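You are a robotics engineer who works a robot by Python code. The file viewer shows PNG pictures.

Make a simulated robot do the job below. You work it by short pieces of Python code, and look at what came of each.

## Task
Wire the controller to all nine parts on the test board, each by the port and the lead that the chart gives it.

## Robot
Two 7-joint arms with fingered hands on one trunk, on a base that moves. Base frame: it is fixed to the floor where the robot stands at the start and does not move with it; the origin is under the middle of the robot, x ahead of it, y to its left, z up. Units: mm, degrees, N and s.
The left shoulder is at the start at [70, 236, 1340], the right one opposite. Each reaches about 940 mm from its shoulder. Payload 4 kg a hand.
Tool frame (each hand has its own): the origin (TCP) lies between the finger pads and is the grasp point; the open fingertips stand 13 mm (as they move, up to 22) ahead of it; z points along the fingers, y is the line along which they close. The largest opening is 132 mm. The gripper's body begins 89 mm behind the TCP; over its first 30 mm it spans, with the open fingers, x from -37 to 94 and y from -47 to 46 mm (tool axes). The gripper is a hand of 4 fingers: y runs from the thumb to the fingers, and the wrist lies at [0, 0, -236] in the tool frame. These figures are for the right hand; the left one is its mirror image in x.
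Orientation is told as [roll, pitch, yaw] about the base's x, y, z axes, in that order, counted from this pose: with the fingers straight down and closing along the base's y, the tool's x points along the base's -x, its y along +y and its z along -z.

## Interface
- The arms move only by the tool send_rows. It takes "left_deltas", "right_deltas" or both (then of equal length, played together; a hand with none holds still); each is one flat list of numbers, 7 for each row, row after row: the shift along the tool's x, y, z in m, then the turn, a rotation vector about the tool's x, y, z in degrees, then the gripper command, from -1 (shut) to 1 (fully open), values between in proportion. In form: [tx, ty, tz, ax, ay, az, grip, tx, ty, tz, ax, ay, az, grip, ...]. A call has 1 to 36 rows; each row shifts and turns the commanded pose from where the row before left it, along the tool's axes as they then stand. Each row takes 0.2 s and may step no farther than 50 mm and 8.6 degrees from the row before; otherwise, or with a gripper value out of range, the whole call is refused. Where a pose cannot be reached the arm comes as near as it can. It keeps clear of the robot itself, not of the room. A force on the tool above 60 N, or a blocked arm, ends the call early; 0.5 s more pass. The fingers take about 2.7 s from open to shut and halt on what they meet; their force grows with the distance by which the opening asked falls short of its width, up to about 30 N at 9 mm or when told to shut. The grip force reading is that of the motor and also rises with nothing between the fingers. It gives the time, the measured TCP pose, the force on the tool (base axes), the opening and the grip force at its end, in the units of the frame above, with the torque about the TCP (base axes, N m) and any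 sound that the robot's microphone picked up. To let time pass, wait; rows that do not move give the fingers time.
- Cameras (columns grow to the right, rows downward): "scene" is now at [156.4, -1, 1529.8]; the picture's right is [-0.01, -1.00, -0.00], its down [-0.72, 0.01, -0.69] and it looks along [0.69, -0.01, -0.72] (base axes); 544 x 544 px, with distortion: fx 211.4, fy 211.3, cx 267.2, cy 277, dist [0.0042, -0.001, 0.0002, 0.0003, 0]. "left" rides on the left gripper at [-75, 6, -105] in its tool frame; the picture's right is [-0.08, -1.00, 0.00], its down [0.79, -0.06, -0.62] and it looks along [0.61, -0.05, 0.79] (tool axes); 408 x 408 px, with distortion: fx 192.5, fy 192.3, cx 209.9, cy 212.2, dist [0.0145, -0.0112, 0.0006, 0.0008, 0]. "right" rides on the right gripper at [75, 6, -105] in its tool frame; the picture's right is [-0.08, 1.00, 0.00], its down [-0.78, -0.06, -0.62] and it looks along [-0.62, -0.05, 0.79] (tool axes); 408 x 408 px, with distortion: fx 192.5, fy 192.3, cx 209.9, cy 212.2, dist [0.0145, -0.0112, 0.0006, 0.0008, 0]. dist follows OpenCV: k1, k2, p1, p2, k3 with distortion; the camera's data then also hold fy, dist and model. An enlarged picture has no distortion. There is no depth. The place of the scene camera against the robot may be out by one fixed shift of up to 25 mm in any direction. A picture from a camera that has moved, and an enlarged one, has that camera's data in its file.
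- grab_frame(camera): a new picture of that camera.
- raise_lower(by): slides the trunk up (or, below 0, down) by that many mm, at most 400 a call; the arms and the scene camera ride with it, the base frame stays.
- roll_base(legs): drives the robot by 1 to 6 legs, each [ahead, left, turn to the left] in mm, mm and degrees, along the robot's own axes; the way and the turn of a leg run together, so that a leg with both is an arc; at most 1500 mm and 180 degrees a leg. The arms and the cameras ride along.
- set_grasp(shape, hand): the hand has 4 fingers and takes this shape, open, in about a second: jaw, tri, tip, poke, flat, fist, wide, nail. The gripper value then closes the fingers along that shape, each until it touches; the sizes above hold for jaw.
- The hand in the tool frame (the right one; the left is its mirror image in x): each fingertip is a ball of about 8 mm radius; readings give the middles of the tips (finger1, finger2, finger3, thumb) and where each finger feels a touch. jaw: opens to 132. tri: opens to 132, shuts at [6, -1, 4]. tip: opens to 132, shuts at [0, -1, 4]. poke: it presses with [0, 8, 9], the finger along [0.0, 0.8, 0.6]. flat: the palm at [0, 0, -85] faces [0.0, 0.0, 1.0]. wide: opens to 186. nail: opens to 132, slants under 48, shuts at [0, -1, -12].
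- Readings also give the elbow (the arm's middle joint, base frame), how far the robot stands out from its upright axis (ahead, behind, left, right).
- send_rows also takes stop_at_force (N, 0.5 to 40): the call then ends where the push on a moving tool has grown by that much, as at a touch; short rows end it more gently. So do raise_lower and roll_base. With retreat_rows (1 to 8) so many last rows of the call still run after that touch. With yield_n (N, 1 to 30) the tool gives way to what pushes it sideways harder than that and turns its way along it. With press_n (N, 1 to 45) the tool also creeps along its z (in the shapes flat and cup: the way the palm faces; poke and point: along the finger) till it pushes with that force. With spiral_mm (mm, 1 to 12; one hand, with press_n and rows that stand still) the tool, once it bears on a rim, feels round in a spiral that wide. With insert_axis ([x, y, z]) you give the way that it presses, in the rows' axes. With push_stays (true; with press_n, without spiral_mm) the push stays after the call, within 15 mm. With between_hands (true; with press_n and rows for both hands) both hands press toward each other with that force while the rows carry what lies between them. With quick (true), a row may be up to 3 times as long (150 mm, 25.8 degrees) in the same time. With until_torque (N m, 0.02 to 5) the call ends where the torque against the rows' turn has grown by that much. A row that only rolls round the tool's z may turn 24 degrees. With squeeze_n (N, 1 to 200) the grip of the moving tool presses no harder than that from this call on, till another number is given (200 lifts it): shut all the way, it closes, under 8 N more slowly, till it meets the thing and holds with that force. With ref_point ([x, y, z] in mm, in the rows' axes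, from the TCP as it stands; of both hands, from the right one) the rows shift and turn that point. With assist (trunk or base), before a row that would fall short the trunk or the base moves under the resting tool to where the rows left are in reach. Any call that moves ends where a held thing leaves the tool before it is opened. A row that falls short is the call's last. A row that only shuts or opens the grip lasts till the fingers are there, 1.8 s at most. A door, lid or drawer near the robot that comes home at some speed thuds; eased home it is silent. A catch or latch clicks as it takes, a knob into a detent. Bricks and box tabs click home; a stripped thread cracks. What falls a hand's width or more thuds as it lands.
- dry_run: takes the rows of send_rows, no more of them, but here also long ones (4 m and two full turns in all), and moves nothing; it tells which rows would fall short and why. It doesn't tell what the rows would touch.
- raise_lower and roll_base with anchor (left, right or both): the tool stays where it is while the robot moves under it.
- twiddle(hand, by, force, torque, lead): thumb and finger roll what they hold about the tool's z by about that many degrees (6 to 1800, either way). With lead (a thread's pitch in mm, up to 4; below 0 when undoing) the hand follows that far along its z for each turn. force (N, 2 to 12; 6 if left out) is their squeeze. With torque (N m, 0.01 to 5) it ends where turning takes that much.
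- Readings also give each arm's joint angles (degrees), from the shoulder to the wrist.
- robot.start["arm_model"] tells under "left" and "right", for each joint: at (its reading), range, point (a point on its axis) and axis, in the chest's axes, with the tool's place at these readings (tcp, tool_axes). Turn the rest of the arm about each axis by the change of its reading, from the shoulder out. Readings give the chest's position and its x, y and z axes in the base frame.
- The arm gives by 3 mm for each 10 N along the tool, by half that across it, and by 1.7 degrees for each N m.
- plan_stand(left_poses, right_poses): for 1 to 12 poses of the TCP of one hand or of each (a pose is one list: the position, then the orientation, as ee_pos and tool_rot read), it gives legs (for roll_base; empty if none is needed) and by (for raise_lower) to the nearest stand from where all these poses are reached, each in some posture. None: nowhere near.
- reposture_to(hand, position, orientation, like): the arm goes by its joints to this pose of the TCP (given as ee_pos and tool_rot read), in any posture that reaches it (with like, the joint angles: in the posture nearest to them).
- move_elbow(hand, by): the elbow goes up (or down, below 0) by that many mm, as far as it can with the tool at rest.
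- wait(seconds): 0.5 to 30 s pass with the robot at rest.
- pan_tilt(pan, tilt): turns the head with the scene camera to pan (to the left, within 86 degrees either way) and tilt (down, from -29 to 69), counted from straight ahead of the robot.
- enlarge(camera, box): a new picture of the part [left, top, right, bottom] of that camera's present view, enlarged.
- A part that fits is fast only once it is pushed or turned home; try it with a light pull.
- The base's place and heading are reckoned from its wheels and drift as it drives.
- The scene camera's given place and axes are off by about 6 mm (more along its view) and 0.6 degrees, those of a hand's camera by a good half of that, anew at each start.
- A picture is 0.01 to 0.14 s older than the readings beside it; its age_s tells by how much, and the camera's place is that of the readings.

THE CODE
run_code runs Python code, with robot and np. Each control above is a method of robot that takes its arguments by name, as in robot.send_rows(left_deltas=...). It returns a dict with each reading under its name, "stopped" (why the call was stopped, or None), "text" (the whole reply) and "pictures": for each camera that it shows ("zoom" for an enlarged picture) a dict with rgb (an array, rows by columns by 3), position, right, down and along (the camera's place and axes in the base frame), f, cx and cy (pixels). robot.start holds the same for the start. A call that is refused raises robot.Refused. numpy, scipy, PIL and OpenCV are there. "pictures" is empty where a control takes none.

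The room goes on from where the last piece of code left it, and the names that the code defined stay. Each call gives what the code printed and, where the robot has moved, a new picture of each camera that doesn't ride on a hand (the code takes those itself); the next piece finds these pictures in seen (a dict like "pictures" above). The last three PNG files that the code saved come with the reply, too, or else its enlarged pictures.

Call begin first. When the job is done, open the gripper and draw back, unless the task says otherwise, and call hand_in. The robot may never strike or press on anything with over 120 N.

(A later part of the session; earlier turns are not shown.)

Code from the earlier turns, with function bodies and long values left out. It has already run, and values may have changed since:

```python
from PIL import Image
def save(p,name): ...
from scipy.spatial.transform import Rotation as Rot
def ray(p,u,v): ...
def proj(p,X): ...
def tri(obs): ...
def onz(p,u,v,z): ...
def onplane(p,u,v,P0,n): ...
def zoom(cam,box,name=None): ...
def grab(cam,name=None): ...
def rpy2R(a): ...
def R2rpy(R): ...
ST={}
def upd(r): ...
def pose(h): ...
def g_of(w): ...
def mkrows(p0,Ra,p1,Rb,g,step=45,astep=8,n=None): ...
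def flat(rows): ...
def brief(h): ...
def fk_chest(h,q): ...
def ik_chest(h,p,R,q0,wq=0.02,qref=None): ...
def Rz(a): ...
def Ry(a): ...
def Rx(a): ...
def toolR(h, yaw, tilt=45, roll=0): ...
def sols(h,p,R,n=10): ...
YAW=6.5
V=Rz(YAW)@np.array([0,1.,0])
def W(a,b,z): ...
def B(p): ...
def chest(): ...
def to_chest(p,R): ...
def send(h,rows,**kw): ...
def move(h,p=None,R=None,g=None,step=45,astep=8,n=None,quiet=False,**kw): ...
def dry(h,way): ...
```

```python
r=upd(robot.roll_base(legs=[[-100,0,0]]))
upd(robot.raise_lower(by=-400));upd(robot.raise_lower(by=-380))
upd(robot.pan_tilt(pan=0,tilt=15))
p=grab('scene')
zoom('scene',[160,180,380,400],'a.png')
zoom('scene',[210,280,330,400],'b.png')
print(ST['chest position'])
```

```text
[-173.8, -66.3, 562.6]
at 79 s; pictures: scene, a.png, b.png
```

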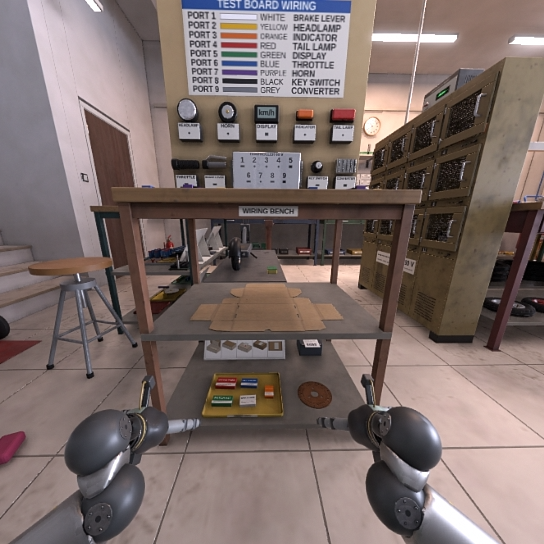

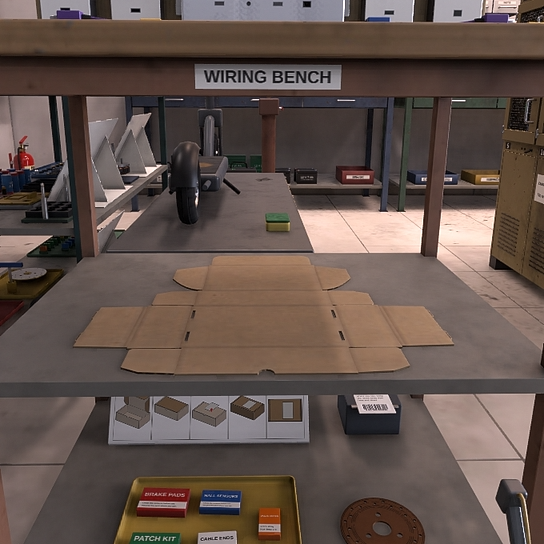

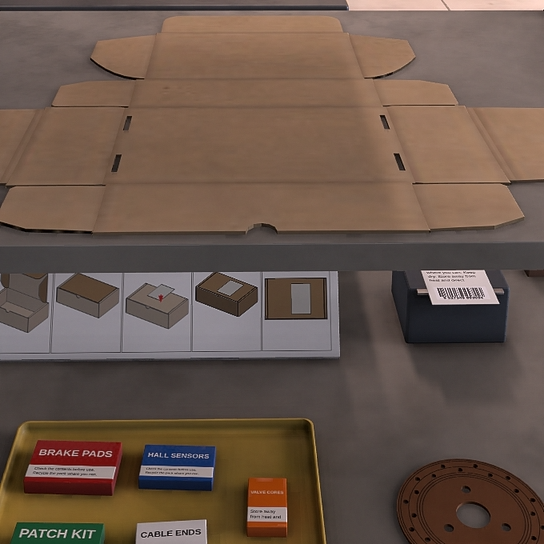

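```python
upd(robot.raise_lower(by=400));upd(robot.raise_lower(by=380))
upd(robot.pan_tilt(pan=0,tilt=42))
r=upd(robot.roll_base(legs=[[350,0,0]])); print(r['text'])
p=grab('scene')
Z3=zoom('scene',[130,180,410,460],'a.png')
grab('left','b.png');grab('right','c.png')
```

```text
time: 94.0
left_ee_pos: [724.4, 257.1, 1098.2]
left_tool_rot: [-0.1, -44.8, 6.1]
left_ft_force: [0.1, -0.5, 0.2]
left_ft_torque: [-0.01, 0.01, 0.0]
left_grip_width: 132.1
left_finger_force: 0.2
left_shape: tip
left_fingertips: [[-22.2, 101.2, -11.0], [-0.7, 74.0, 4.7], [22.9, 101.0, -10.5], [0.2, -76.4, 3.4]]
left_joint angles: [30.9, 38.4, -45.4, 130.0, 80.6, -104.1, 65.7]
left_elbow: [369.8, 419.3, 1100.7]
right_ee_pos: [771.8, -201.9, 1099.6]
right_tool_rot: [-0.1, 44.9, -174.3]
right_ft_force: [0.2, -0.1, 0.7]
right_ft_torque: [-0.03, 0.01, -0.01]
right_grip_width: 131.3
right_finger_force: 0.0
right_shape: tip
right_fingertips: [[22.9, 102.2, -11.8], [-0.4, 73.9, 5.2], [-23.4, 102.7, -11.7], [0.2, -75.8, 4.5]]
right_joint angles: [32.4, 35.5, -46.5, 128.4, 79.8, -103.9, 65.0]
right_elbow: [457.2, -427.5, 1102.1]
trunk travel left (down, up): [-819.0, 121.0]
robot x, y, heading: [172.5, -31.6, 5.1]
stands out: [605.0, 288.0, 515.0, 500.0]
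chest position: [179.3, -32.3, 1340.6]
chest axes: [[0.9963, 0.0858, -0.0038], [-0.0858, 0.9963, -0.0001], [0.0038, 0.0004, 1.0]]
head pan, tilt: [0.1, 42.1]
at 94 s; pictures: scene, a.png, b.png, c.png
```

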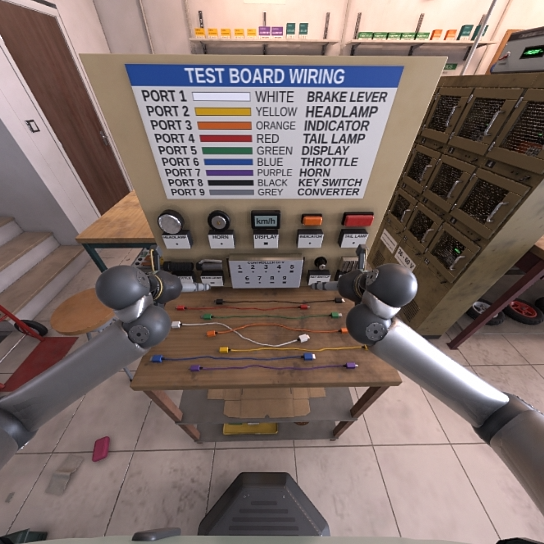

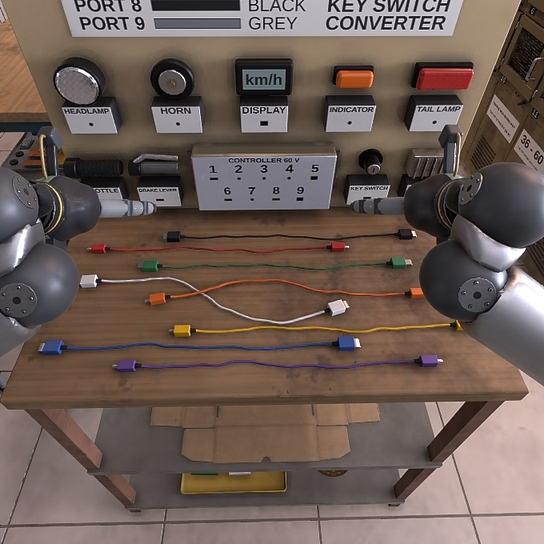

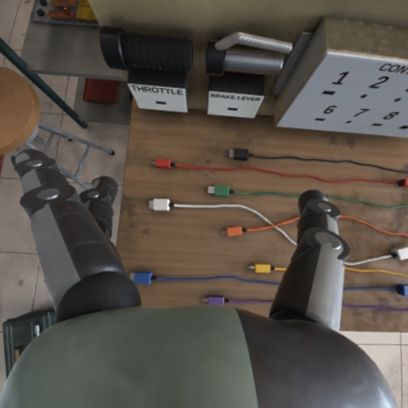

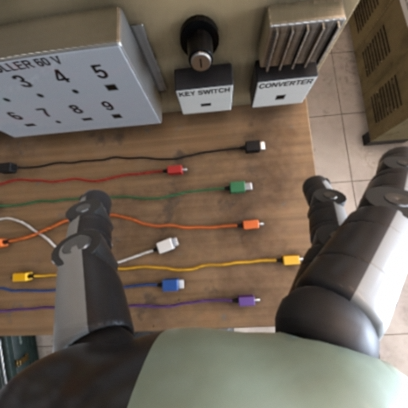

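```python
r=upd(robot.roll_base(legs=[[0,-450,1.2]]))
upd(robot.pan_tilt(pan=-10,tilt=35))
print(B(pose('right')[0]),B(pose('left')[0]),ST['robot x, y, heading'])
print(dry('right',[(W(100,-620,1150),toolR('right',YAW+25,tilt=75))]))
```

```text
[-189.1 -679.  1099.9] [-191.  -218.7 1099.4] [215.6, -480.4, 5.6]
right hand would fall short: row 1, 2, 3 (row 1: the arm would meet the robot's body; short by 14.0 mm and 2.0 degrees; another posture of the arm reaches the last pose; with assist the robot looks for a place from which the rows are in reach)
right fingertips at the last pose, as now bent (base frame): [[1145.0, -640.0, 1175.0], [1139.0, -610.0, 1149.0], [1135.0, -647.0, 1131.0], [1060.0, -483.0, 1149.0]]
at 98 s; pictures: scene
```

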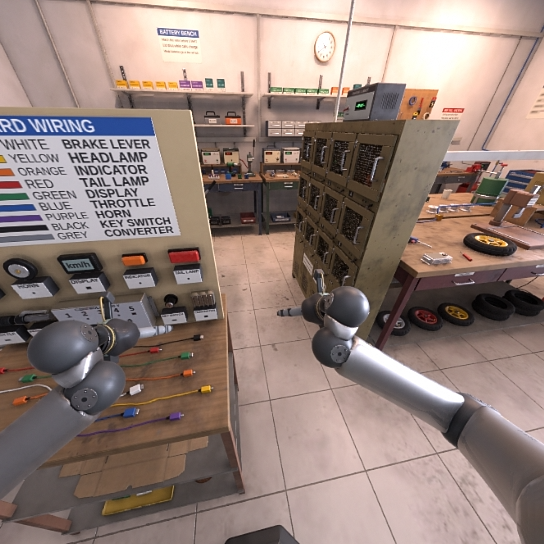

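```python
way=[(W(0,-660,1120),toolR('right',YAW+10,tilt=45)),(W(150,-600,1120),toolR('right',YAW+50,tilt=60))]
t=dry('right',way);print(t)
if t.startswith('every'):
    for p,R in way: move('right',p,R)
    grab('right','a.png')
```

```text
right hand would fall short: row 5 (row 5: the arm is stretched; short by 13.0 mm and 3.0 degrees; no clear posture reaches the last pose from here; it does with the base 100.0 mm ahead and 0.0 to the left; it does with the tool turned by [-8.0, -13.0, -26.0] degrees about the base axes; with assist the robot looks for a place from which the rows are in reach)
right fingertips at the last pose, as now bent (base frame): [[1230.0, -579.0, 1146.0], [1208.0, -561.0, 1118.0], [1218.0, -599.0, 1106.0], [1082.0, -479.0, 1118.0]]
at 98 s; pictures: scene
```

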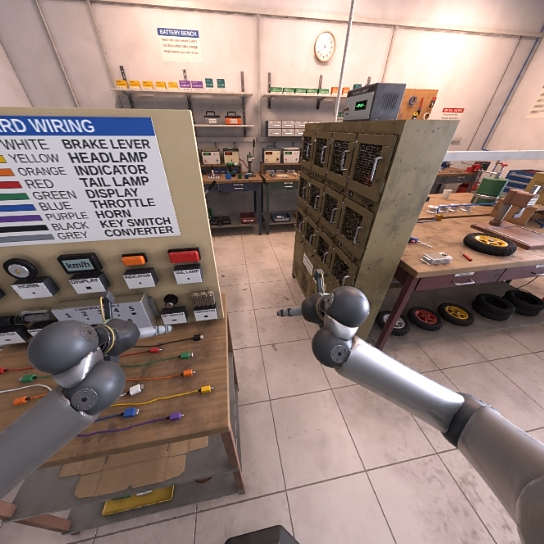

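```python
way=[(W(0,-660,1150),toolR('right',YAW+10,tilt=45)),(W(150,-580,1180),toolR('right',YAW+35,tilt=70))]
t=dry('right',way);print(t)
if t.startswith('every'):
    for p,R in way: move('right',p,R)
    p=grab('right','a.png'); print(B(p['position']))
```

```text
every row is in reach
right fingertips at the last pose, as now bent (base frame): [[1206.0, -583.0, 1206.0], [1194.0, -557.0, 1178.0], [1195.0, -594.0, 1162.0], [1094.0, -445.0, 1178.0]]
right B [   1.  -660.9 1149.5] err 1.4 mm 0.3 deg F [-0.1 -0.1  1. ] w 131.3 q [ 46.  -9.  -2.  88.  57. -88.  27.] stop None
right B [ 148.2 -580.3 1180.5] err 1.9 mm 0.1 deg F [-0.4 -0.3 -0.3] w 131.3 q [ 63.  -5.  28.  42. -40. -47.  76.] stop None
[  91.7 -625.6 1287.5]
at 104 s; pictures: scene, a.png
```

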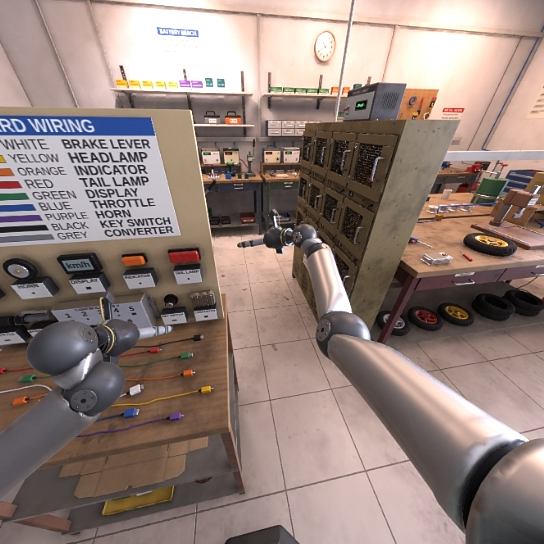

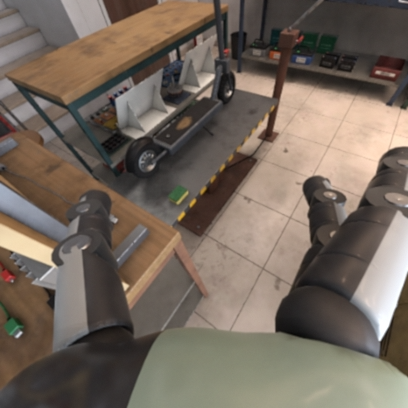

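```python
zoom('right',[0,110,200,310],'a.png')
way=[(W(110,-560,1160),toolR('right',YAW+55,tilt=60))]
t=dry('right',way);print(t)
if t.startswith('every'):
    for p,R in way: move('right',p,R)
    p=grab('right','b.png'); print(B(p['position']))
    zoom('right',[20,20,260,260],'c.png')
```

```text
every row is in reach
right fingertips at the last pose, as now bent (base frame): [[1190.0, -535.0, 1186.0], [1167.0, -519.0, 1157.0], [1180.0, -556.0, 1146.0], [1035.0, -448.0, 1158.0]]
right B [ 113.1 -560.5 1161. ] err 3.3 mm 0.2 deg F [ 0.  -0.4  0.8] w 131.3 q [ 80.   3.  40.   8. -37. -59.  51.] stop None
[  87.  -606.8 1275.1]
at 105 s; pictures: scene, a.png, b.png, c.png
```

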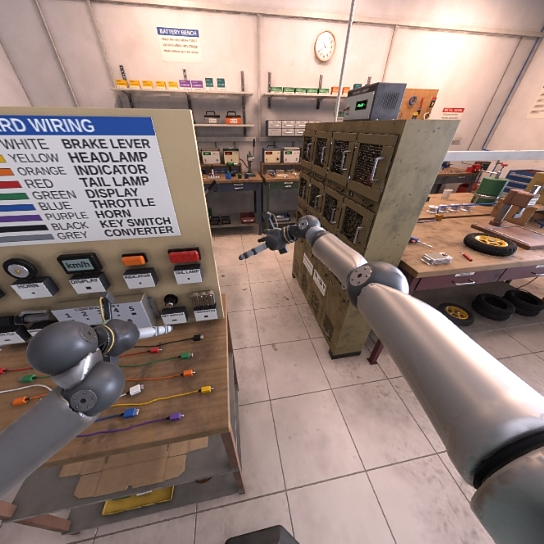

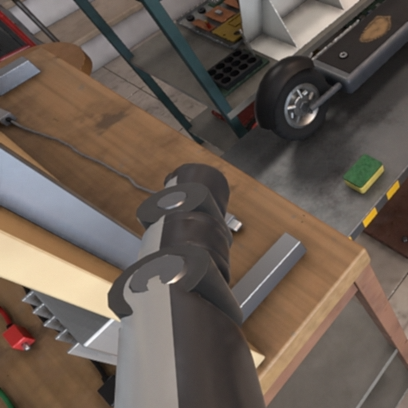

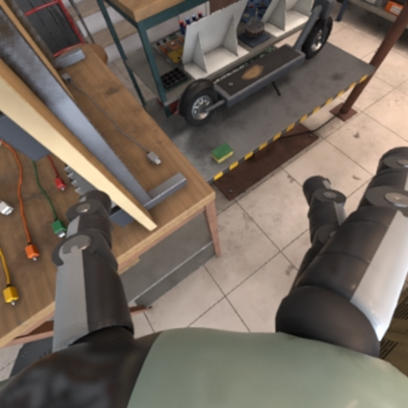

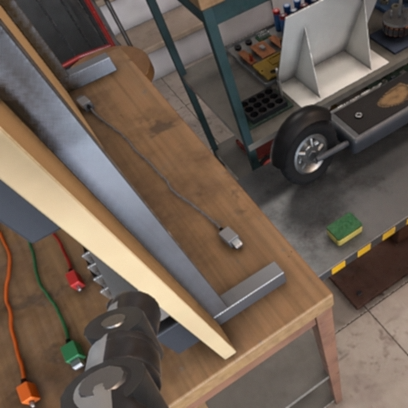

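```python
pz=zoom('right',[20,20,260,260])
for nm,(u,v),z in [('plugR',(229,237),898),('plugL',(84,103),898),('tablecorner',(333,297),890),('footend',(280,273),905),('footroot',(220,313),905),('boardcorner',(234,355),890),('boardcorner2',(225,359),890),('mid',(160,172),892),('backedge',(200,125),890),('greenR',(72,352),898),('orangeR',(27,394),898)]:
    print(nm,B(onz(pz,u,v,z)))
zoom('right',[120,125,190,195],'a.png')
upd(robot.pan_tilt(pan=-15,tilt=35))
ps=grab('scene')
for nm,(u,v) in [('cab',(322,350)),('cab2',(345,355)),('cab3',(275,275))]: pass
```

```text
plugR [ 135.4 -266.8  898. ]
plugL [ 77.  189.3 898. ]
tablecorner [ 196.2 -437.8  890. ]
footend [ 158.4 -370.4  905. ]
footroot [  63.4 -370.3  905. ]
boardcorner [  47. -424.  890.]
boardcorner2 [  35.  -421.4  890. ]
mid [113.1 -68.6 892. ]
backedge [221.8  -9.8 890. ]
greenR [-119.9 -290.7  898. ]
orangeR [-186.4 -308.3  898. ]
at 106 s; pictures: scene, a.png
```

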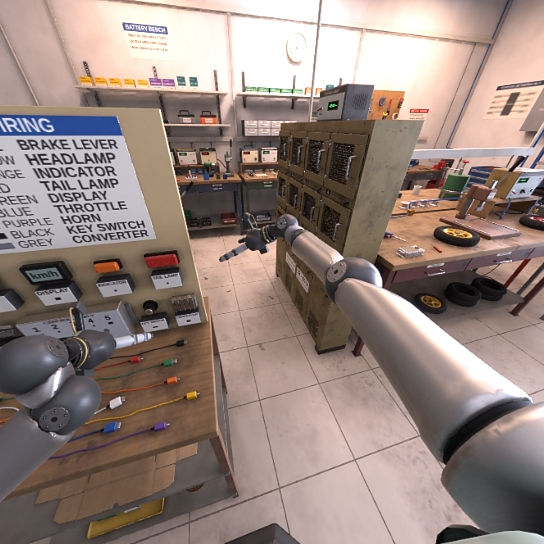

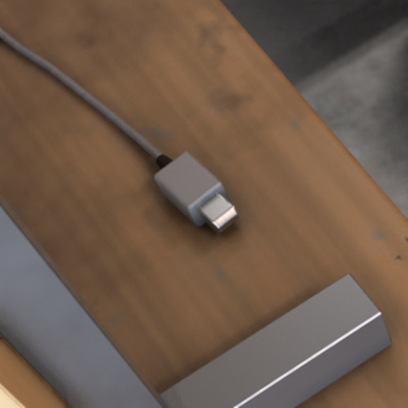

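```python
for nm,(u,v) in [('cab near-left',(319,353)),('cab near-right',(345,347)),('cab far-left',(277,279)),('bench leg',(356,355)),('my table leg',(236,496))]:
    print(nm,B(onz(ps,u,v,0)))
for p,R in [(W(0,-660,1150),toolR('right',YAW+10,tilt=45)),(W(-180,-680,1100),toolR('right',YAW,tilt=45))]: move('right',p,R)
upd(robot.pan_tilt(pan=-45,tilt=50))
print(ST['stands out'],B(np.r_[ST['robot x, y, heading'][:2],0]))
```

```text
cab near-left [  321.3 -1200.4     0. ]
cab near-right [  314.4 -1444.3     0. ]
cab far-left [ 1429.1 -1189.9     0. ]
bench leg [  220.4 -1488.2     0. ]
my table leg [-327.1 -396.1    0. ]
right B [  -1.9 -659.3 1149.4] err 2.1 mm 0.3 deg F [ 0.1 -0.3  0.7] w 131.3 q [ 45.  -6.  16.  88. -57. -88. 124.] stop None
right B [-181.3 -678.  1099.5] err 2.4 mm 0.4 deg F [0.2 0.6 0.4] w 131.3 q [ 12.  -5.   3. 130. -13. -97.  97.] stop None
[610.0, 288.0, 516.0, 333.0] [-766.6 -452.5    0. ]
at 113 s; pictures: scene
```

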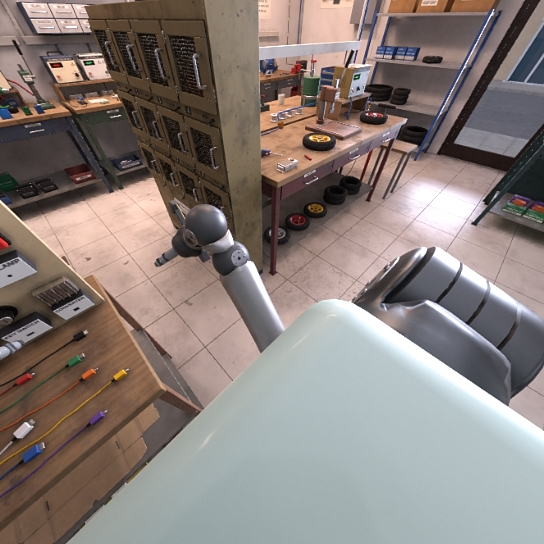

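```python
def where():
    x,y,t=ST['robot x, y, heading']; return np.r_[B([x,y,0])[:2],t-YAW]
r=upd(robot.roll_base(legs=[[0,-400,0]]));print(where(),r['stopped'])
upd(robot.pan_tilt(pan=0,tilt=45))
r=upd(robot.roll_base(legs=[[0,0,91]]));print(where(),r['stopped'])
print(B(pose('right')[0]),B(pose('left')[0]),ST['right_joint angles'])
c=where()
way=[(W(c[0]+480,-430,1100),toolR('right',YAW+55,tilt=35)),(W(c[0]+640,-560,1100),toolR('right',YAW+30,tilt=30))]
print(dry('right',way))
upd(robot.pan_tilt(pan=-45,tilt=40))
```

```text
[-771.5 -858.4   -1.4] None
[-769.7 -858.9   88.3] None
[-538.2 -278.9 1100.6] [-997.4 -281.9 1099.3] [12.0, -4.4, 2.7, 130.1, -12.8, -97.1, 98.0]
right hand would fall short: row 5, 6 (row 5: joint 6 at its end (1 is at the shoulder); short by 56.0 mm and 7.0 degrees; another posture of the arm reaches the last pose; with assist the robot looks for a place from which the rows are in reach)
right fingertips at the last pose, as now bent (base frame): [[935.0, -589.0, 1120.0], [908.0, -573.0, 1093.0], [902.0, -613.0, 1098.0], [818.0, -453.0, 1095.0]]
at 123 s; pictures: scene
```

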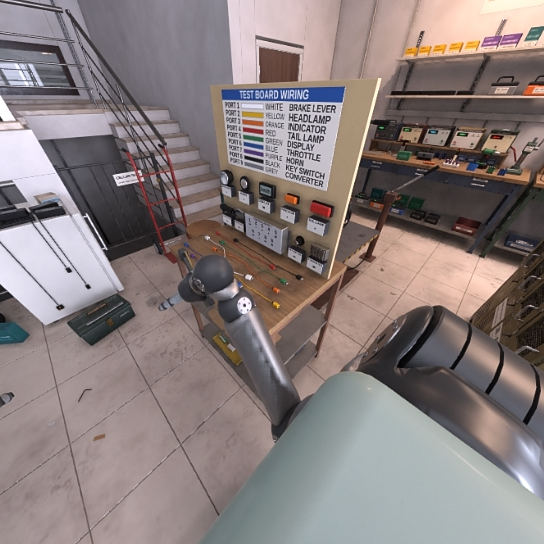

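```python
for a,b,z,yw,tl in [(680,-560,1000,30,10),(700,-570,1000,45,10),(750,-570,1050,20,30),(820,-570,1050,10,40),(650,-570,970,60,0)]:
    way=[(W(c[0]+480,-400,1050),toolR('right',YAW+60,tilt=35)),(W(c[0]+a,b,z),toolR('right',YAW+yw,tilt=tl))]
    print(a,b,z,yw,tl,dry('right',way).split('\n')[0])
```

```text
680 -560 1000 30 10 right hand would fall short: row 5, 6 (row 5: joint 6 at its end (1 is at the shoulder); short by 9.0 mm and 1.0 degrees; another posture of the arm reaches the last pose; with assist the robot looks for a place from which the rows are in reach)
700 -570 1000 45 10 right hand would fall short: row 5, 6 (row 5: joint 6 at its end (1 is at the shoulder); short by 19.0 mm and 2.0 degrees; another posture of the arm reaches the last pose; with assist the robot looks for a place from which the rows are in reach)
750 -570 1050 20 30 every row is in reach
820 -570 1050 10 40 every row is in reach
650 -570 970 60 0 right hand would fall short: row 5, 6 (row 5: joint 6 at its end (1 is at the shoulder); short by 68.0 mm and 10.0 degrees; another posture of the arm reaches the last pose; with assist the robot looks for a place from which the rows are in reach)
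at 123 s; pictures: scene
```

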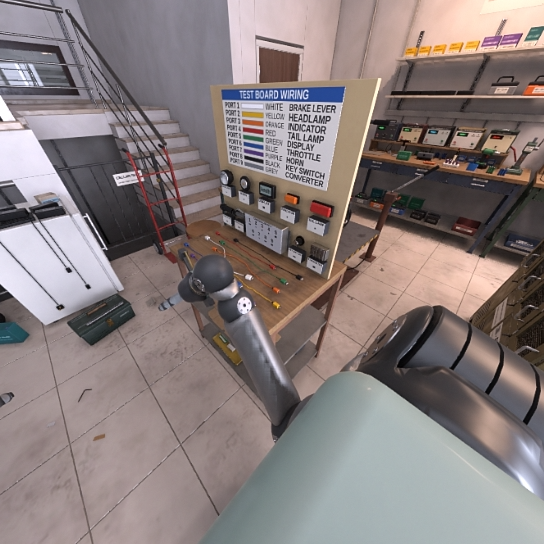

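```python
move('right',W(c[0]+480,-400,1050),toolR('right',YAW+60,tilt=35),g=g_of(45))
move('right',W(c[0]+750,-570,1050),toolR('right',YAW+20,tilt=30))
r=upd(robot.roll_base(legs=[[0,-330,0]]));print(where(),r['stopped'],B(pose('right')[0]),B(ST['right_elbow']),B(pose('left')[0]))
upd(robot.pan_tilt(pan=-60,tilt=40))
grab('right','a.png')
```

```text
right B [-290.5 -399.2 1046.6] err 3.6 mm 0.2 deg F [-1.  -0.3 -0.9] w 47.6 q [   7.   -0.   33.  132.   -4. -103.   87.] stop None
right B [ -16.5 -569.3 1050.2] err 3.3 mm 0.2 deg F [-0.4 -1.1  0. ] w 45.8 q [   7.   22.   60.  110.    5. -104.   93.] stop None
[-445.  -871.    88.2] None [ 312.9 -582.7 1049.2] [ -46.4 -759.5 1034.5] [-663.8 -290.9 1099.6]
at 132 s; pictures: scene, a.png
```

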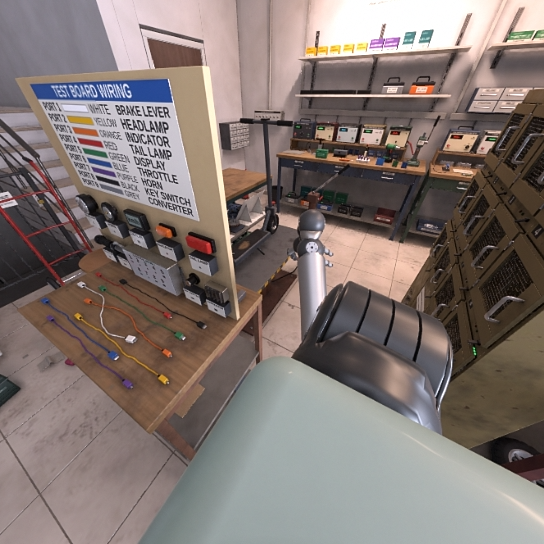

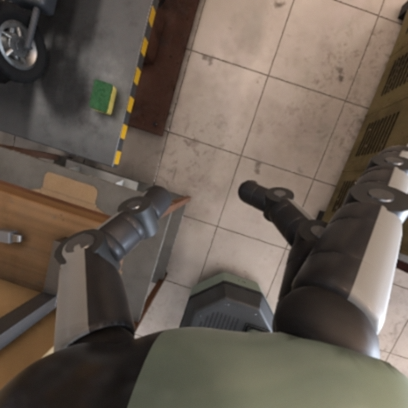

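```python
r=upd(robot.roll_base(legs=[[0,-370,0]]));print(where(),r['stopped'],B(pose('right')[0]),B(ST['right_elbow']),B(pose('left')[0]))
upd(robot.pan_tilt(pan=-15,tilt=48))
ps=grab('scene')
zoom('scene',[200,170,380,350],'a.png')
way=[(W(450,-400,1050),toolR('right',YAW+60,tilt=25)),(W(230,-290,1030),toolR('right',YAW+95,tilt=20))]
print(dry('right',way))
```

```text
[ -82.5 -883.    87.8] None [ 676.7 -598.6 1049.1] [ 314.8 -772.9 1032.3] [-299.4 -301.2 1099.4]
every row is in reach
right fingertips at the last pose, as now bent (base frame): [[1284.0, -168.0, 1049.0], [1219.0, -197.0, 1026.0], [1293.0, -210.0, 1033.0], [1157.0, -210.0, 1028.0]]
at 136 s; pictures: scene, a.png
```

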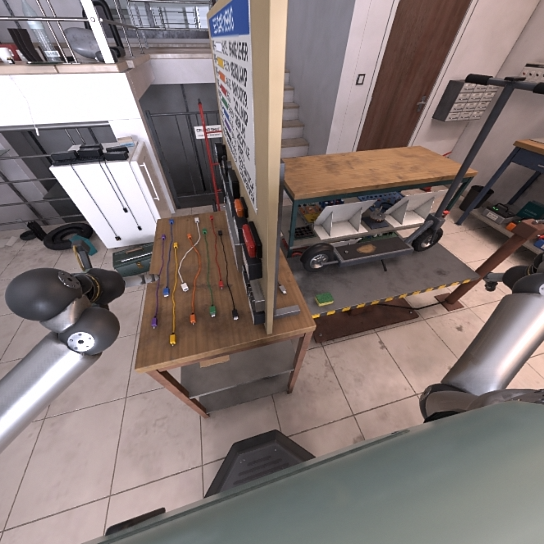

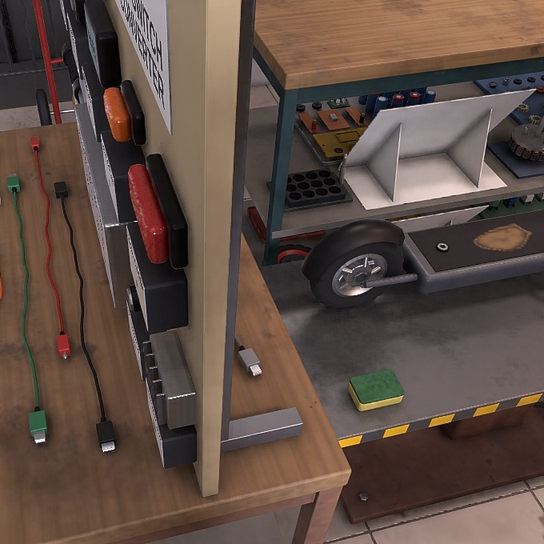

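```python
for p,R in way: move('right',p,R)
pa=grab('right','a.png')
P=W(135,-267,898)
def zat(cam,p,X,half,name=None):
    u,v=proj(p,X); S=p['rgb'].shape[0]
    u=np.clip(u,half,S-half);v=np.clip(v,half,S-half)
    return zoom(cam,[u-half,v-half,u+half,v+half],name)
za=zat('right',pa,P,50,'b.png')
ps=grab('scene');zs=zat('scene',ps,P,46,'c.png')
```

```text
right B [ 448.9 -399.7 1052.3] err 2.6 mm 0.4 deg F [ 0.4 -0.7  0. ] w 45.8 q [  18.    8.   34.  118.   -2. -112.   84.] stop None
right B [ 232.3 -290.1 1028.2] err 2.9 mm 0.3 deg F [ 0.  -0.3  0.4] w 46.0 q [  25.   -4.   15.  108.   -8. -113.   76.] stop None
at 140 s; pictures: scene, a.png, b.png, c.png
```

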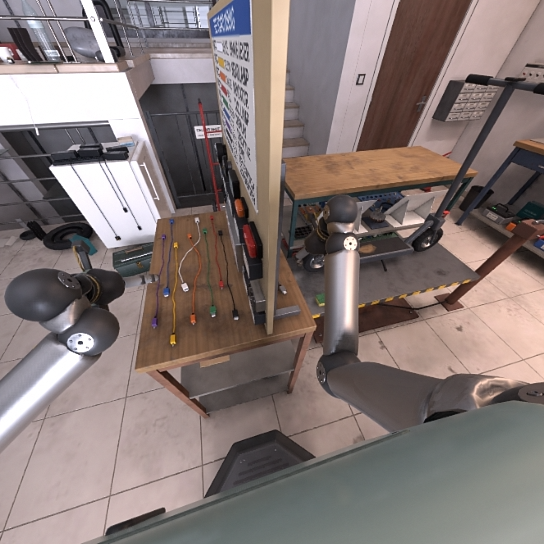

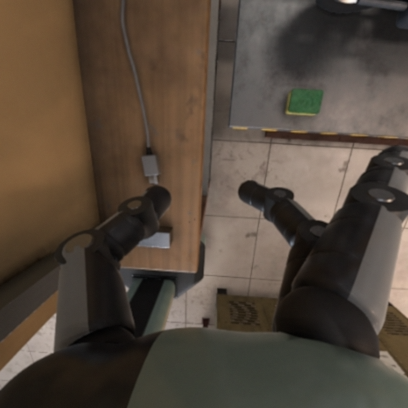

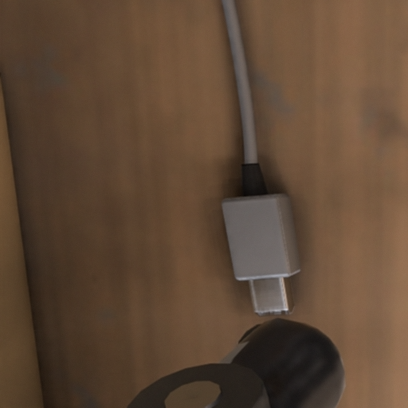

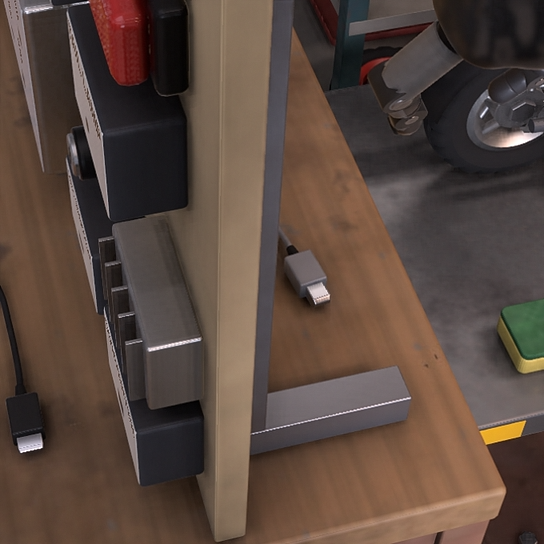

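```python
ca=[(223,199),(277,194),(291,274),(236,279)];cs=[(284,257),(310,250),(326,277),(298,285)]
for a,s in zip(ca,cs):
    X,e=tri([(za,*a),(zs,*s)]);print(B(X),e)
print('post',B(onz(zs,266,428,908)),B(onz(zs,252,432,908)),'board',B(onz(zs,245,538,890)),B(onz(zs,215,542,890)))
move('right',W(170,-260,990),toolR('right',YAW+95,tilt=25))
pb=grab('right','a.png');zb=zat('right',pb,W(140,-268,900),50,'b.png')
```

```text
[ 143.5 -264.4  906.8] [1.35, 1.35]
[ 160.7 -263.2  906.9] [0.46, 0.46]
[ 163.  -286.8  906.6] [0.67, 0.67]
[ 144.8 -288.1  906.3] [1.66, 1.66]
post [  90.6 -380.1  908. ] [  82.1 -380.2  908. ] board [  61.1 -432.5  890. ] [  44.6 -429.9  890. ]
right B [ 169.2 -262.7  989.2] err 3.0 mm 0.3 deg F [-0.8  0.6  0. ] w 46.0 q [  20.   -5.    6.  105.   -7. -100.   84.] stop None
at 141 s; pictures: scene, a.png, b.png
```

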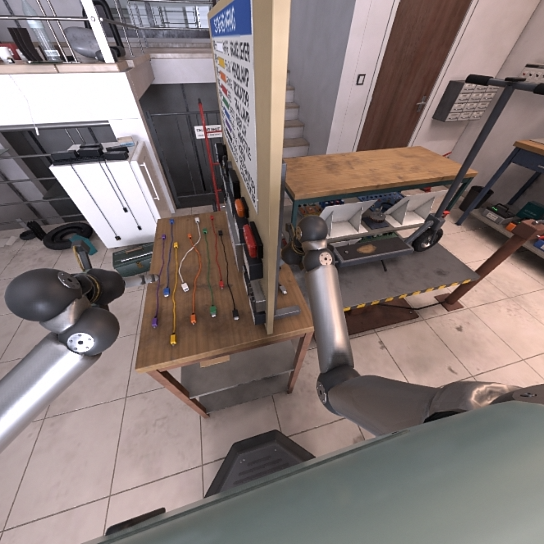

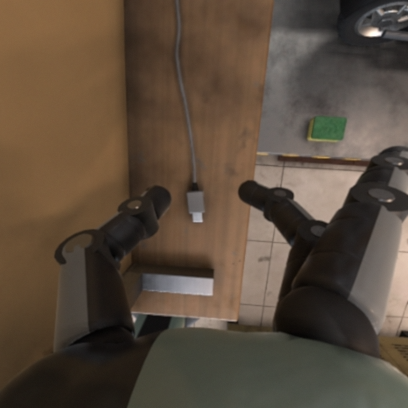

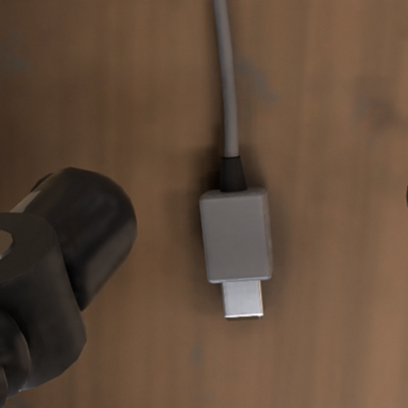

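```python
cb=[(199,197),(263,193),(268,276),(208,281)]
Xs=[]
for a,s,b in zip(ca,cs,cb):
    X,e=tri([(za,*a),(zb,*b)]);X2,e2=tri([(zs,*s),(zb,*b)]);print(B(X),e,B(X2),e2);Xs.append(X)
Xs=np.array(Xs);cen=Xs.mean(0);ax=(Xs[0]+Xs[1]-Xs[2]-Xs[3]);print(B(cen),np.degrees(np.arctan2(ax[1],ax[0]))-YAW)
for (u,v) in [(143,272),(213,277),(142,290),(213,296)]: print('foot',B(onz(pb,u,v,908)))
for (u,v) in [(124,20),(130,200)]: print('board',B(onz(pb,u,v,891)))
for (u,v) in [(273,5),(240,318)]: print('edge',B(onz(pb,u,v,891)))
```

```text
[ 137.8 -266.8  889.3] [0.83, 0.83] [ 141.1 -265.2  909.7] [0.61, 0.61]
[ 156.7 -264.7  893.2] [0.77, 0.77] [ 158.6 -264.   909.1] [1.18, 1.18]
[ 158.1 -290.1  888.6] [0.61, 0.61] [ 160.5 -286.8  908.1] [1.58, 1.58]
[ 140.5 -291.7  891.2] [0.49, 0.49] [ 142.9 -288.2  908.1] [0.18, 0.18]
[ 148.3 -278.3  890.6] 94.66334462649002
foot [  86.3 -363.5  908. ]
foot [ 171.3 -366.7  908. ]
foot [  83.6 -388.3  908. ]
foot [ 171.9 -392.7  908. ]
board [ 76.2 -97.5 891. ]
board [  69.  -278.3  891. ]
edge [221.2 -85.9 891. ]
edge [ 209.5 -437.6  891. ]
at 141 s; pictures: none, as the robot has not moved
```

```python
from PIL import ImageDraw
def mark(p,pts,name,r=4,circ=None):
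    im=Image.fromarray(np.asarray(p['rgb']).astype(np.uint8));d=ImageDraw.Draw(im)
    for X in pts:
        u,v=proj(p,X);d.line([u-r,v,u+r,v],fill=(255,0,255));d.line([u,v-r,u,v+r],fill=(255,0,255))
        if circ:
            rr=circ*p['f']/((np.array(X)-p['position'])@p['along']);d.ellipse([u-rr,v-rr,u+rr,v+rr],outline=(0,255,0))
    im.save(name)
p0,Ra=pose('right')
tips=[p0+Ra@np.array(t) for t in ST['right_fingertips']]
zz=zoom('right',[130,120,290,280])
mark(zz,tips+[p0],'a.png',circ=8)
print(ST['right_fingertips'],Ra.T@(pb['position']-p0),np.round(Ra.T@pb['along'],3).tolist())
```

```text
[[22.4, 101.2, -10.5], [-0.5, 30.9, 5.6], [-22.7, 101.4, -11.5], [0.1, -32.0, 3.2]] [  76.1    4.8 -104.9] [-0.616, -0.046, 0.787]
at 141 s; pictures: a.png
```

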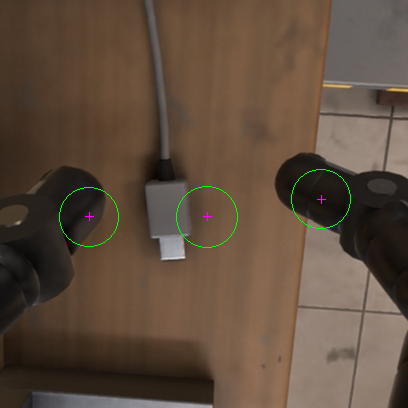

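```python
CAL={'right':np.r_[3.8*(Ra.T@pb['right'])+4.6*(Ra.T@pb['down']),0,0,0],'left':np.zeros(6)}
def corr(p,h,raw=None):
    # apply hand-eye correction (tool axes) to a picture's camera data
    q=dict(p);Rt=raw if raw is not None else pose(h)[1];c=CAL[h]
    dR=Rt@Rot.from_rotvec(np.radians(c[3:])).as_matrix()@Rt.T
    q['position']=np.array(p['position'])+Rt@c[:3]
    for k in('right','down','along'): q[k]=dR@np.array(p[k])
    return q
def pinch(h):
    p,R=pose(h);t=ST[h+'_fingertips'];return p+R@np.array([0,-0.7,4.2])
def tcp_for(Xp,R): return np.array(Xp)-R@np.array([0,-0.7,4.2])
Rg=toolR('right',YAW+94.5,tilt=25)
move('right',tcp_for(W(152,-280,935),Rg),Rg,step=25)
pc=corr(grab('right','a.png'),'right');zc=corr(zat('right',pc,W(152,-280,905),50,'b.png'),'right')
print(B(pinch('right')))
```

```text
right B [ 151.5 -278.1  940.5] err 4.2 mm 0.2 deg F [-0.2  0.4 -0.1] w 46.0 q [ 14.  -4.   3. 105.  -6. -94.  86.] stop None
[ 150.6 -276.4  936.7]
at 143 s; pictures: scene, a.png, b.png
```

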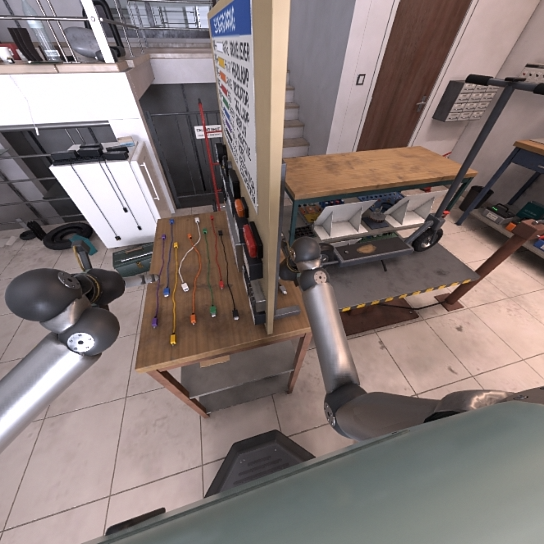

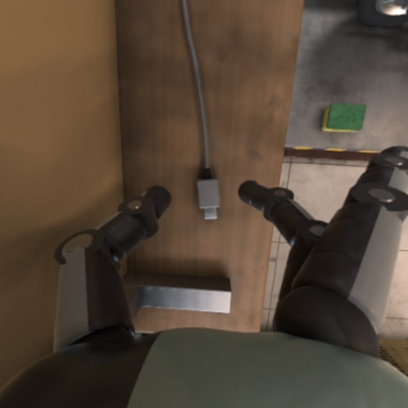

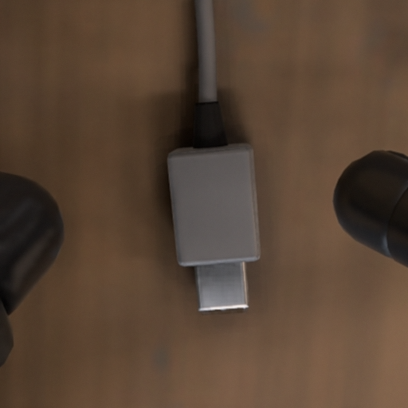

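```python
cc=[(167,153),(251,148),(259,259),(178,265)]
print([B(onz(zc,u,v,906)) for u,v in cc], B(np.mean([onz(zc,u,v,906) for u,v in cc],0)))
p0,Ra=pose('right')
r=move('right',p0+np.array([0,0,-50.]),step=5,stop_at_force=3)
print(B(pinch('right')),r['right_fingertips'])
pc=corr(grab('right','a.png'),'right');zc=corr(zat('right',pc,pinch('right'),50,'b.png'),'right')
print(r['text'])
```

```text
[array([ 144.5, -269.8,  906. ]), array([ 161.7, -268.6,  906. ]), array([ 163.8, -291.6,  906. ]), array([ 146.7, -293.2,  906. ])] [ 154.2 -280.8  906. ]
right B [ 152.4 -279.7  894.7] err 4.6 mm 0.0 deg F [ 0.5  0.8 -0.2] w 46.4 q [ 11.  -4.   2. 101.  -5. -87.  86.] stop stopped in row 10 (right hand): the force on the tool changed by as much as was asked; the commanded pose now lies on the row's line, as far along as the tool got
[ 151.6 -277.9  890.9] [[22.4, 101.2, -10.5], [-0.5, 30.9, 5.6], [-22.7, 101.4, -11.5], [0.1, -32.0, 3.2]]
time: 145.7
left_ee_pos: [661.9, -278.4, 1098.6]
left_tool_rot: [-0.2, -44.9, 95.4]
left_ft_force: [-0.3, 0.7, -0.4]
left_ft_torque: [-0.02, 0.0, 0.01]
left_grip_width: 132.1
left_finger_force: 0.1
left_shape: tip
left_fingertips: [[-22.2, 101.2, -11.0], [-0.7, 74.0, 4.7], [22.9, 101.0, -10.5], [0.2, -76.4, 3.4]]
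left_joint angles: [30.9, 38.4, -45.4, 130.0, 80.6, -104.1, 65.8]
left_elbow: [493.5, -629.8, 1103.5]
right_ee_pos: [1109.1, -204.6, 894.7]
right_tool_rot: [-0.2, 25.0, -79.1]
right_ft_force: [0.5, 0.8, -0.2]
right_ft_torque: [0.0, 0.0, -0.05]
right_grip_width: 46.4
right_finger_force: 0.0
right_shape: tip
right_fingertips: [[22.4, 101.2, -10.5], [-0.5, 30.9, 5.6], [-22.7, 101.4, -11.5], [0.1, -32.0, 3.2]]
right_joint angles: [11.1, -3.6, 2.4, 101.1, -5.1, -87.2, 85.8]
right_elbow: [1146.4, -649.0, 1005.3]
right joints allow a turn about the tool's z of: [160.0, -360.0]
trunk travel left (down, up): [-819.0, 121.0]
robot x, y, heading: [944.0, -830.7, 94.3]
stands out: [654.0, 288.0, 516.0, 327.0]
chest position: [942.9, -827.4, 1339.1]
chest axes: [[-0.0738, 0.9973, -0.0029], [-0.9973, -0.0739, -0.0005], [-0.0008, 0.0029, 1.0]]
head pan, tilt: [-15.0, 47.9]
stopped in row 10 (right hand): the force on the tool changed by as much as was asked; the commanded pose now lies on the row's line, as far along as the tool got
at 146 s; pictures: scene, a.png, b.png
```

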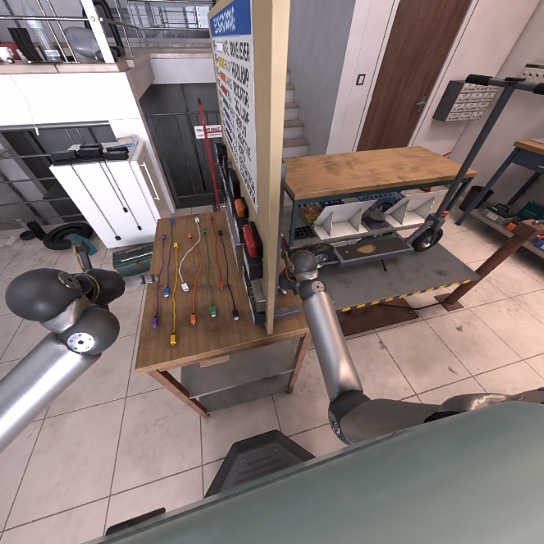

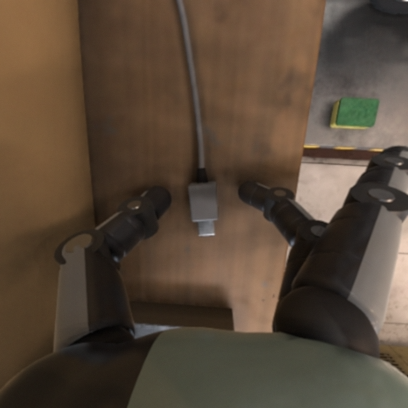

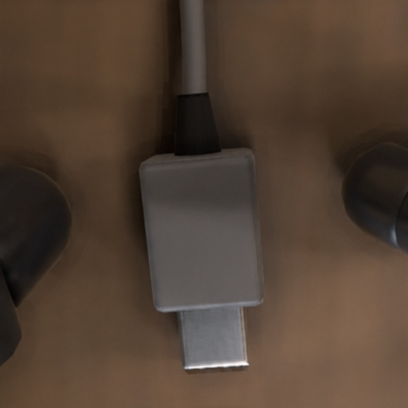

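```python
p0,Ra=pose('right')
move('right',p0-2*V+np.array([0,0,.5]),g=g_of(28))
r=send('right',[[0,0,0,0,0,0,-1]],squeeze_n=18);brief('right');print(r['right_fingertips'])
p0,Ra=pose('right')
move('right',p0+np.array([0,0,40.]),step=10)
grab('right','a.png');zoom('right',[155,150,255,250],'b.png');brief('right')
```

```text
right B [ 153.7 -281.3  895.3] err 1.4 mm 0.2 deg F [0.4 0.5 0. ] w 38.4 q [ 11.  -4.   2. 102.  -5. -87.  86.] stop None
right t 147.6 pos [1110.5 -206.   895.8] rot [ -0.3  25.1 -79. ] F [0.1 0.6 0.5] w 13.1 gf 17.7 stop None
[[23.5, 99.2, -7.9], [0.0, 14.1, 5.2], [-23.4, 97.3, -7.6], [0.6, -17.6, 5.1]]
right B [ 152.7 -281.5  934.8] err 1.4 mm 0.5 deg F [0.1 0.2 0. ] w 15.7 q [ 13.  -3.   2. 106.  -4. -94.  86.] stop None
right t 148.8 pos [1109.6 -206.4  934.8] rot [  0.2  24.8 -78.8] F [0.1 0.2 0. ] w 15.7 gf 7.8 stop None
at 149 s; pictures: scene, a.png, b.png
```

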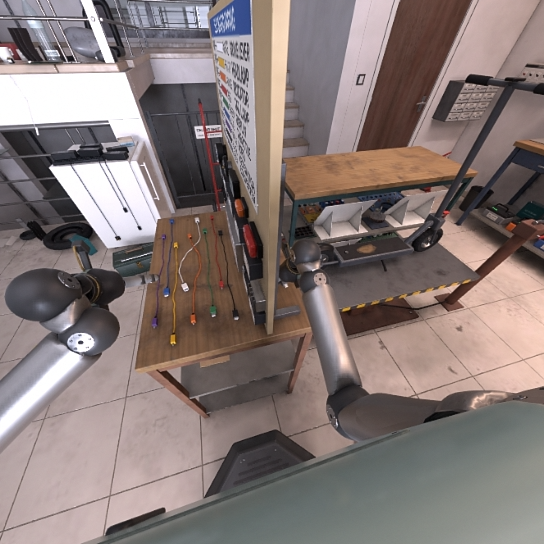

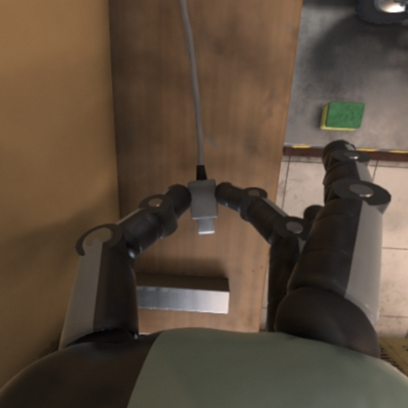

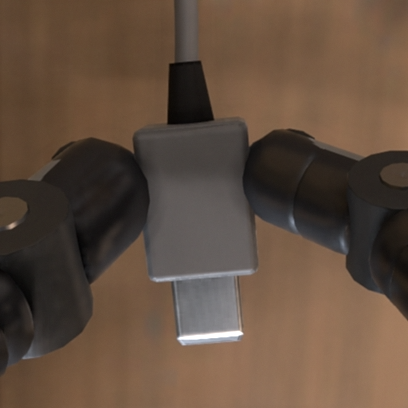

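```python
for i in range(2):
    upd(robot.wait(seconds=1));brief('right')
r=send('right',[[0,0,0,0,0,0,-1]]*3,squeeze_n=18);brief('right');print(r['right_fingertips'])
print([l for l in r['text'].split('\n') if 'touch' in l or 'sound' in l or 'squeeze' in l])
zoom('right',[155,150,255,250],'b.png')
```

```text
right t 150.0 pos [1109.5 -206.3  934.7] rot [  0.2  24.8 -78.8] F [ 0.3  0.4 -0.1] w 15.7 gf 8.0 stop None
right t 151.0 pos [1109.5 -206.4  934.7] rot [  0.2  24.8 -78.8] F [0.  0.9 0.4] w 15.7 gf 8.4 stop None
right t 151.7 pos [1109.5 -206.3  934.7] rot [  0.2  24.8 -78.8] F [-0.7  0.  -0.4] w 15.7 gf 7.8 stop None
[[23.5, 79.6, 3.4], [0.0, 14.1, 5.2], [-23.2, 79.1, 3.8], [-0.2, -18.1, 3.0]]
['right_touch: [-, [0.2, 7.8, 5.0], -, [0.3, -10.9, 3.3]]']
at 152 s; pictures: scene, b.png
```

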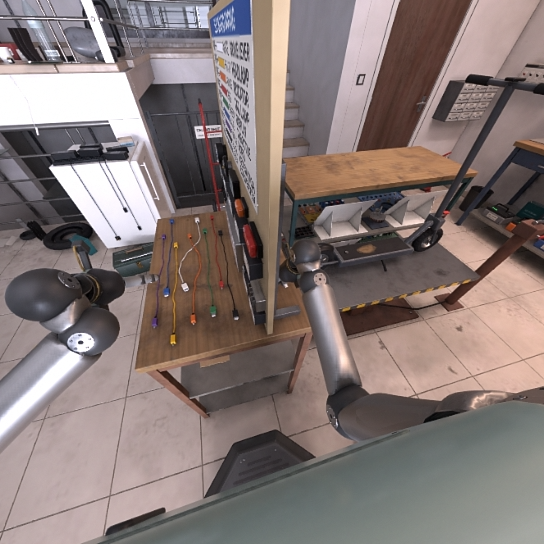

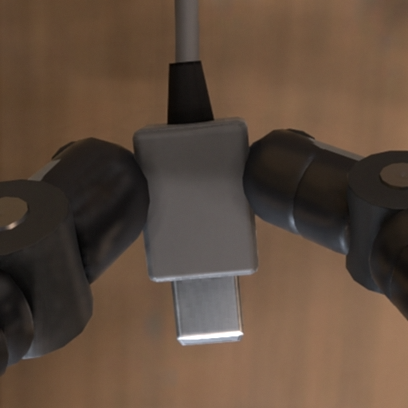

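```python
move('right',W(185,-270,1030),toolR('right',YAW+94,tilt=30),step=25)
print(ST['right_fingertips'],ST['right_finger_force'])
r=upd(robot.raise_lower(by=115));print(B(pose('right')[0]),r['stopped'])
way=[(W(195,-230,1280),toolR('right',YAW+92,tilt=55)),(W(195,-220,1420),toolR('right',YAW+90,tilt=75))]
t=dry('right',way);print(t)
if t.startswith('every'):
    for p,R in way: move('right',p,R,step=25)
grab('right','a.png');print(ST['right_fingertips'],ST['right_finger_force'])
```

```text
right B [ 186.2 -270.5 1030.1] err 1.3 mm 0.3 deg F [-0.4 -1.  -1. ] w 15.7 q [  20.   -5.    7.  112.   -4. -102.   80.] stop None
[[23.5, 79.6, 3.4], [0.0, 14.1, 5.2], [-23.2, 79.1, 3.8], [-0.2, -18.1, 3.0]] 7.5
[ 184.6 -269.4 1145. ] None
every row is in reach
right fingertips at the last pose, as now bent (base frame): [[1223.0, -125.0, 1442.0], [1158.0, -136.0, 1419.0], [1223.0, -136.0, 1397.0], [1126.0, -142.0, 1420.0]]
right B [ 194.7 -231.5 1279.9] err 1.6 mm 0.2 deg F [-0.3 -0.1  0.2] w 15.7 q [ 24. -11.  12. 122.  -4. -90.  75.] stop None
right B [ 194.4 -220.1 1420. ] err 0.6 mm 0.4 deg F [ 0.2  0.  -0.5] w 15.7 q [ 31. -14.  11. 127.  -2. -82.  74.] stop None
[[23.5, 79.6, 3.4], [0.0, 14.1, 5.2], [-23.2, 79.1, 3.8], [-0.2, -18.1, 3.0]] 8.1
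at 160 s; pictures: scene, a.png
```

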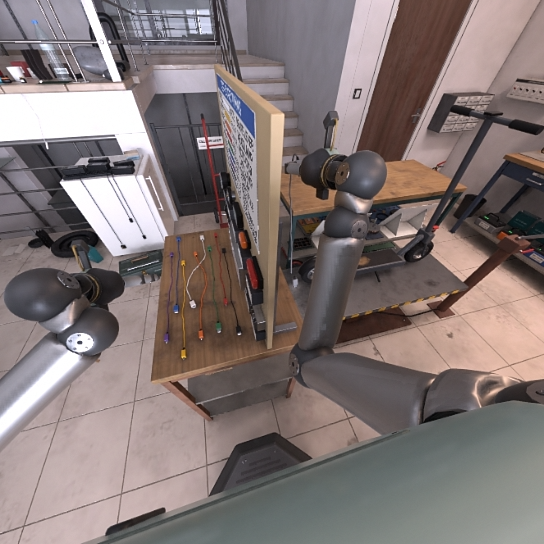

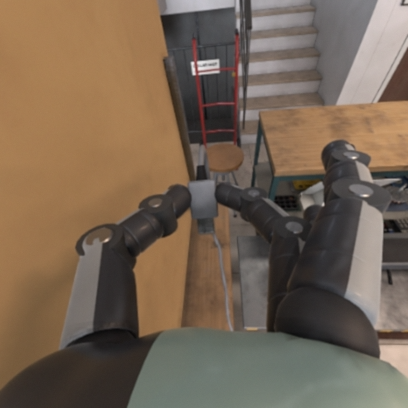

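```python
c=where();print(c)
way=[(W(450,-380,1420),toolR('right',YAW+60,tilt=75)),(W(720,-600,1420),toolR('right',YAW+20,tilt=75))]
t=dry('right',way);print(t)
if t.startswith('every'):
    for p,R in way: move('right',p,R,step=25,astep=4)
upd(robot.pan_tilt(pan=-50,tilt=40))
print(B(ST['right_elbow']))
```

```text
[ -82.5 -883.    87.8]
every row is in reach
right fingertips at the last pose, as now bent (base frame): [[1756.0, -523.0, 1443.0], [1723.0, -466.0, 1420.0], [1746.0, -527.0, 1398.0], [1707.0, -439.0, 1420.0]]
right B [ 451.6 -379.9 1422. ] err 2.6 mm 0.3 deg F [-0.4 -0.1  0.3] w 15.7 q [ 28.   3.  33. 139.  10. -90.  66.] stop None
right B [ 722.  -597.3 1418.7] err 3.6 mm 0.1 deg F [-0.1 -0.1 -0.6] w 15.7 q [  8.  30.  58. 125.  18. -80.  82.] stop None
[ 357.7 -777.3 1174.7]
at 173 s; pictures: scene
```

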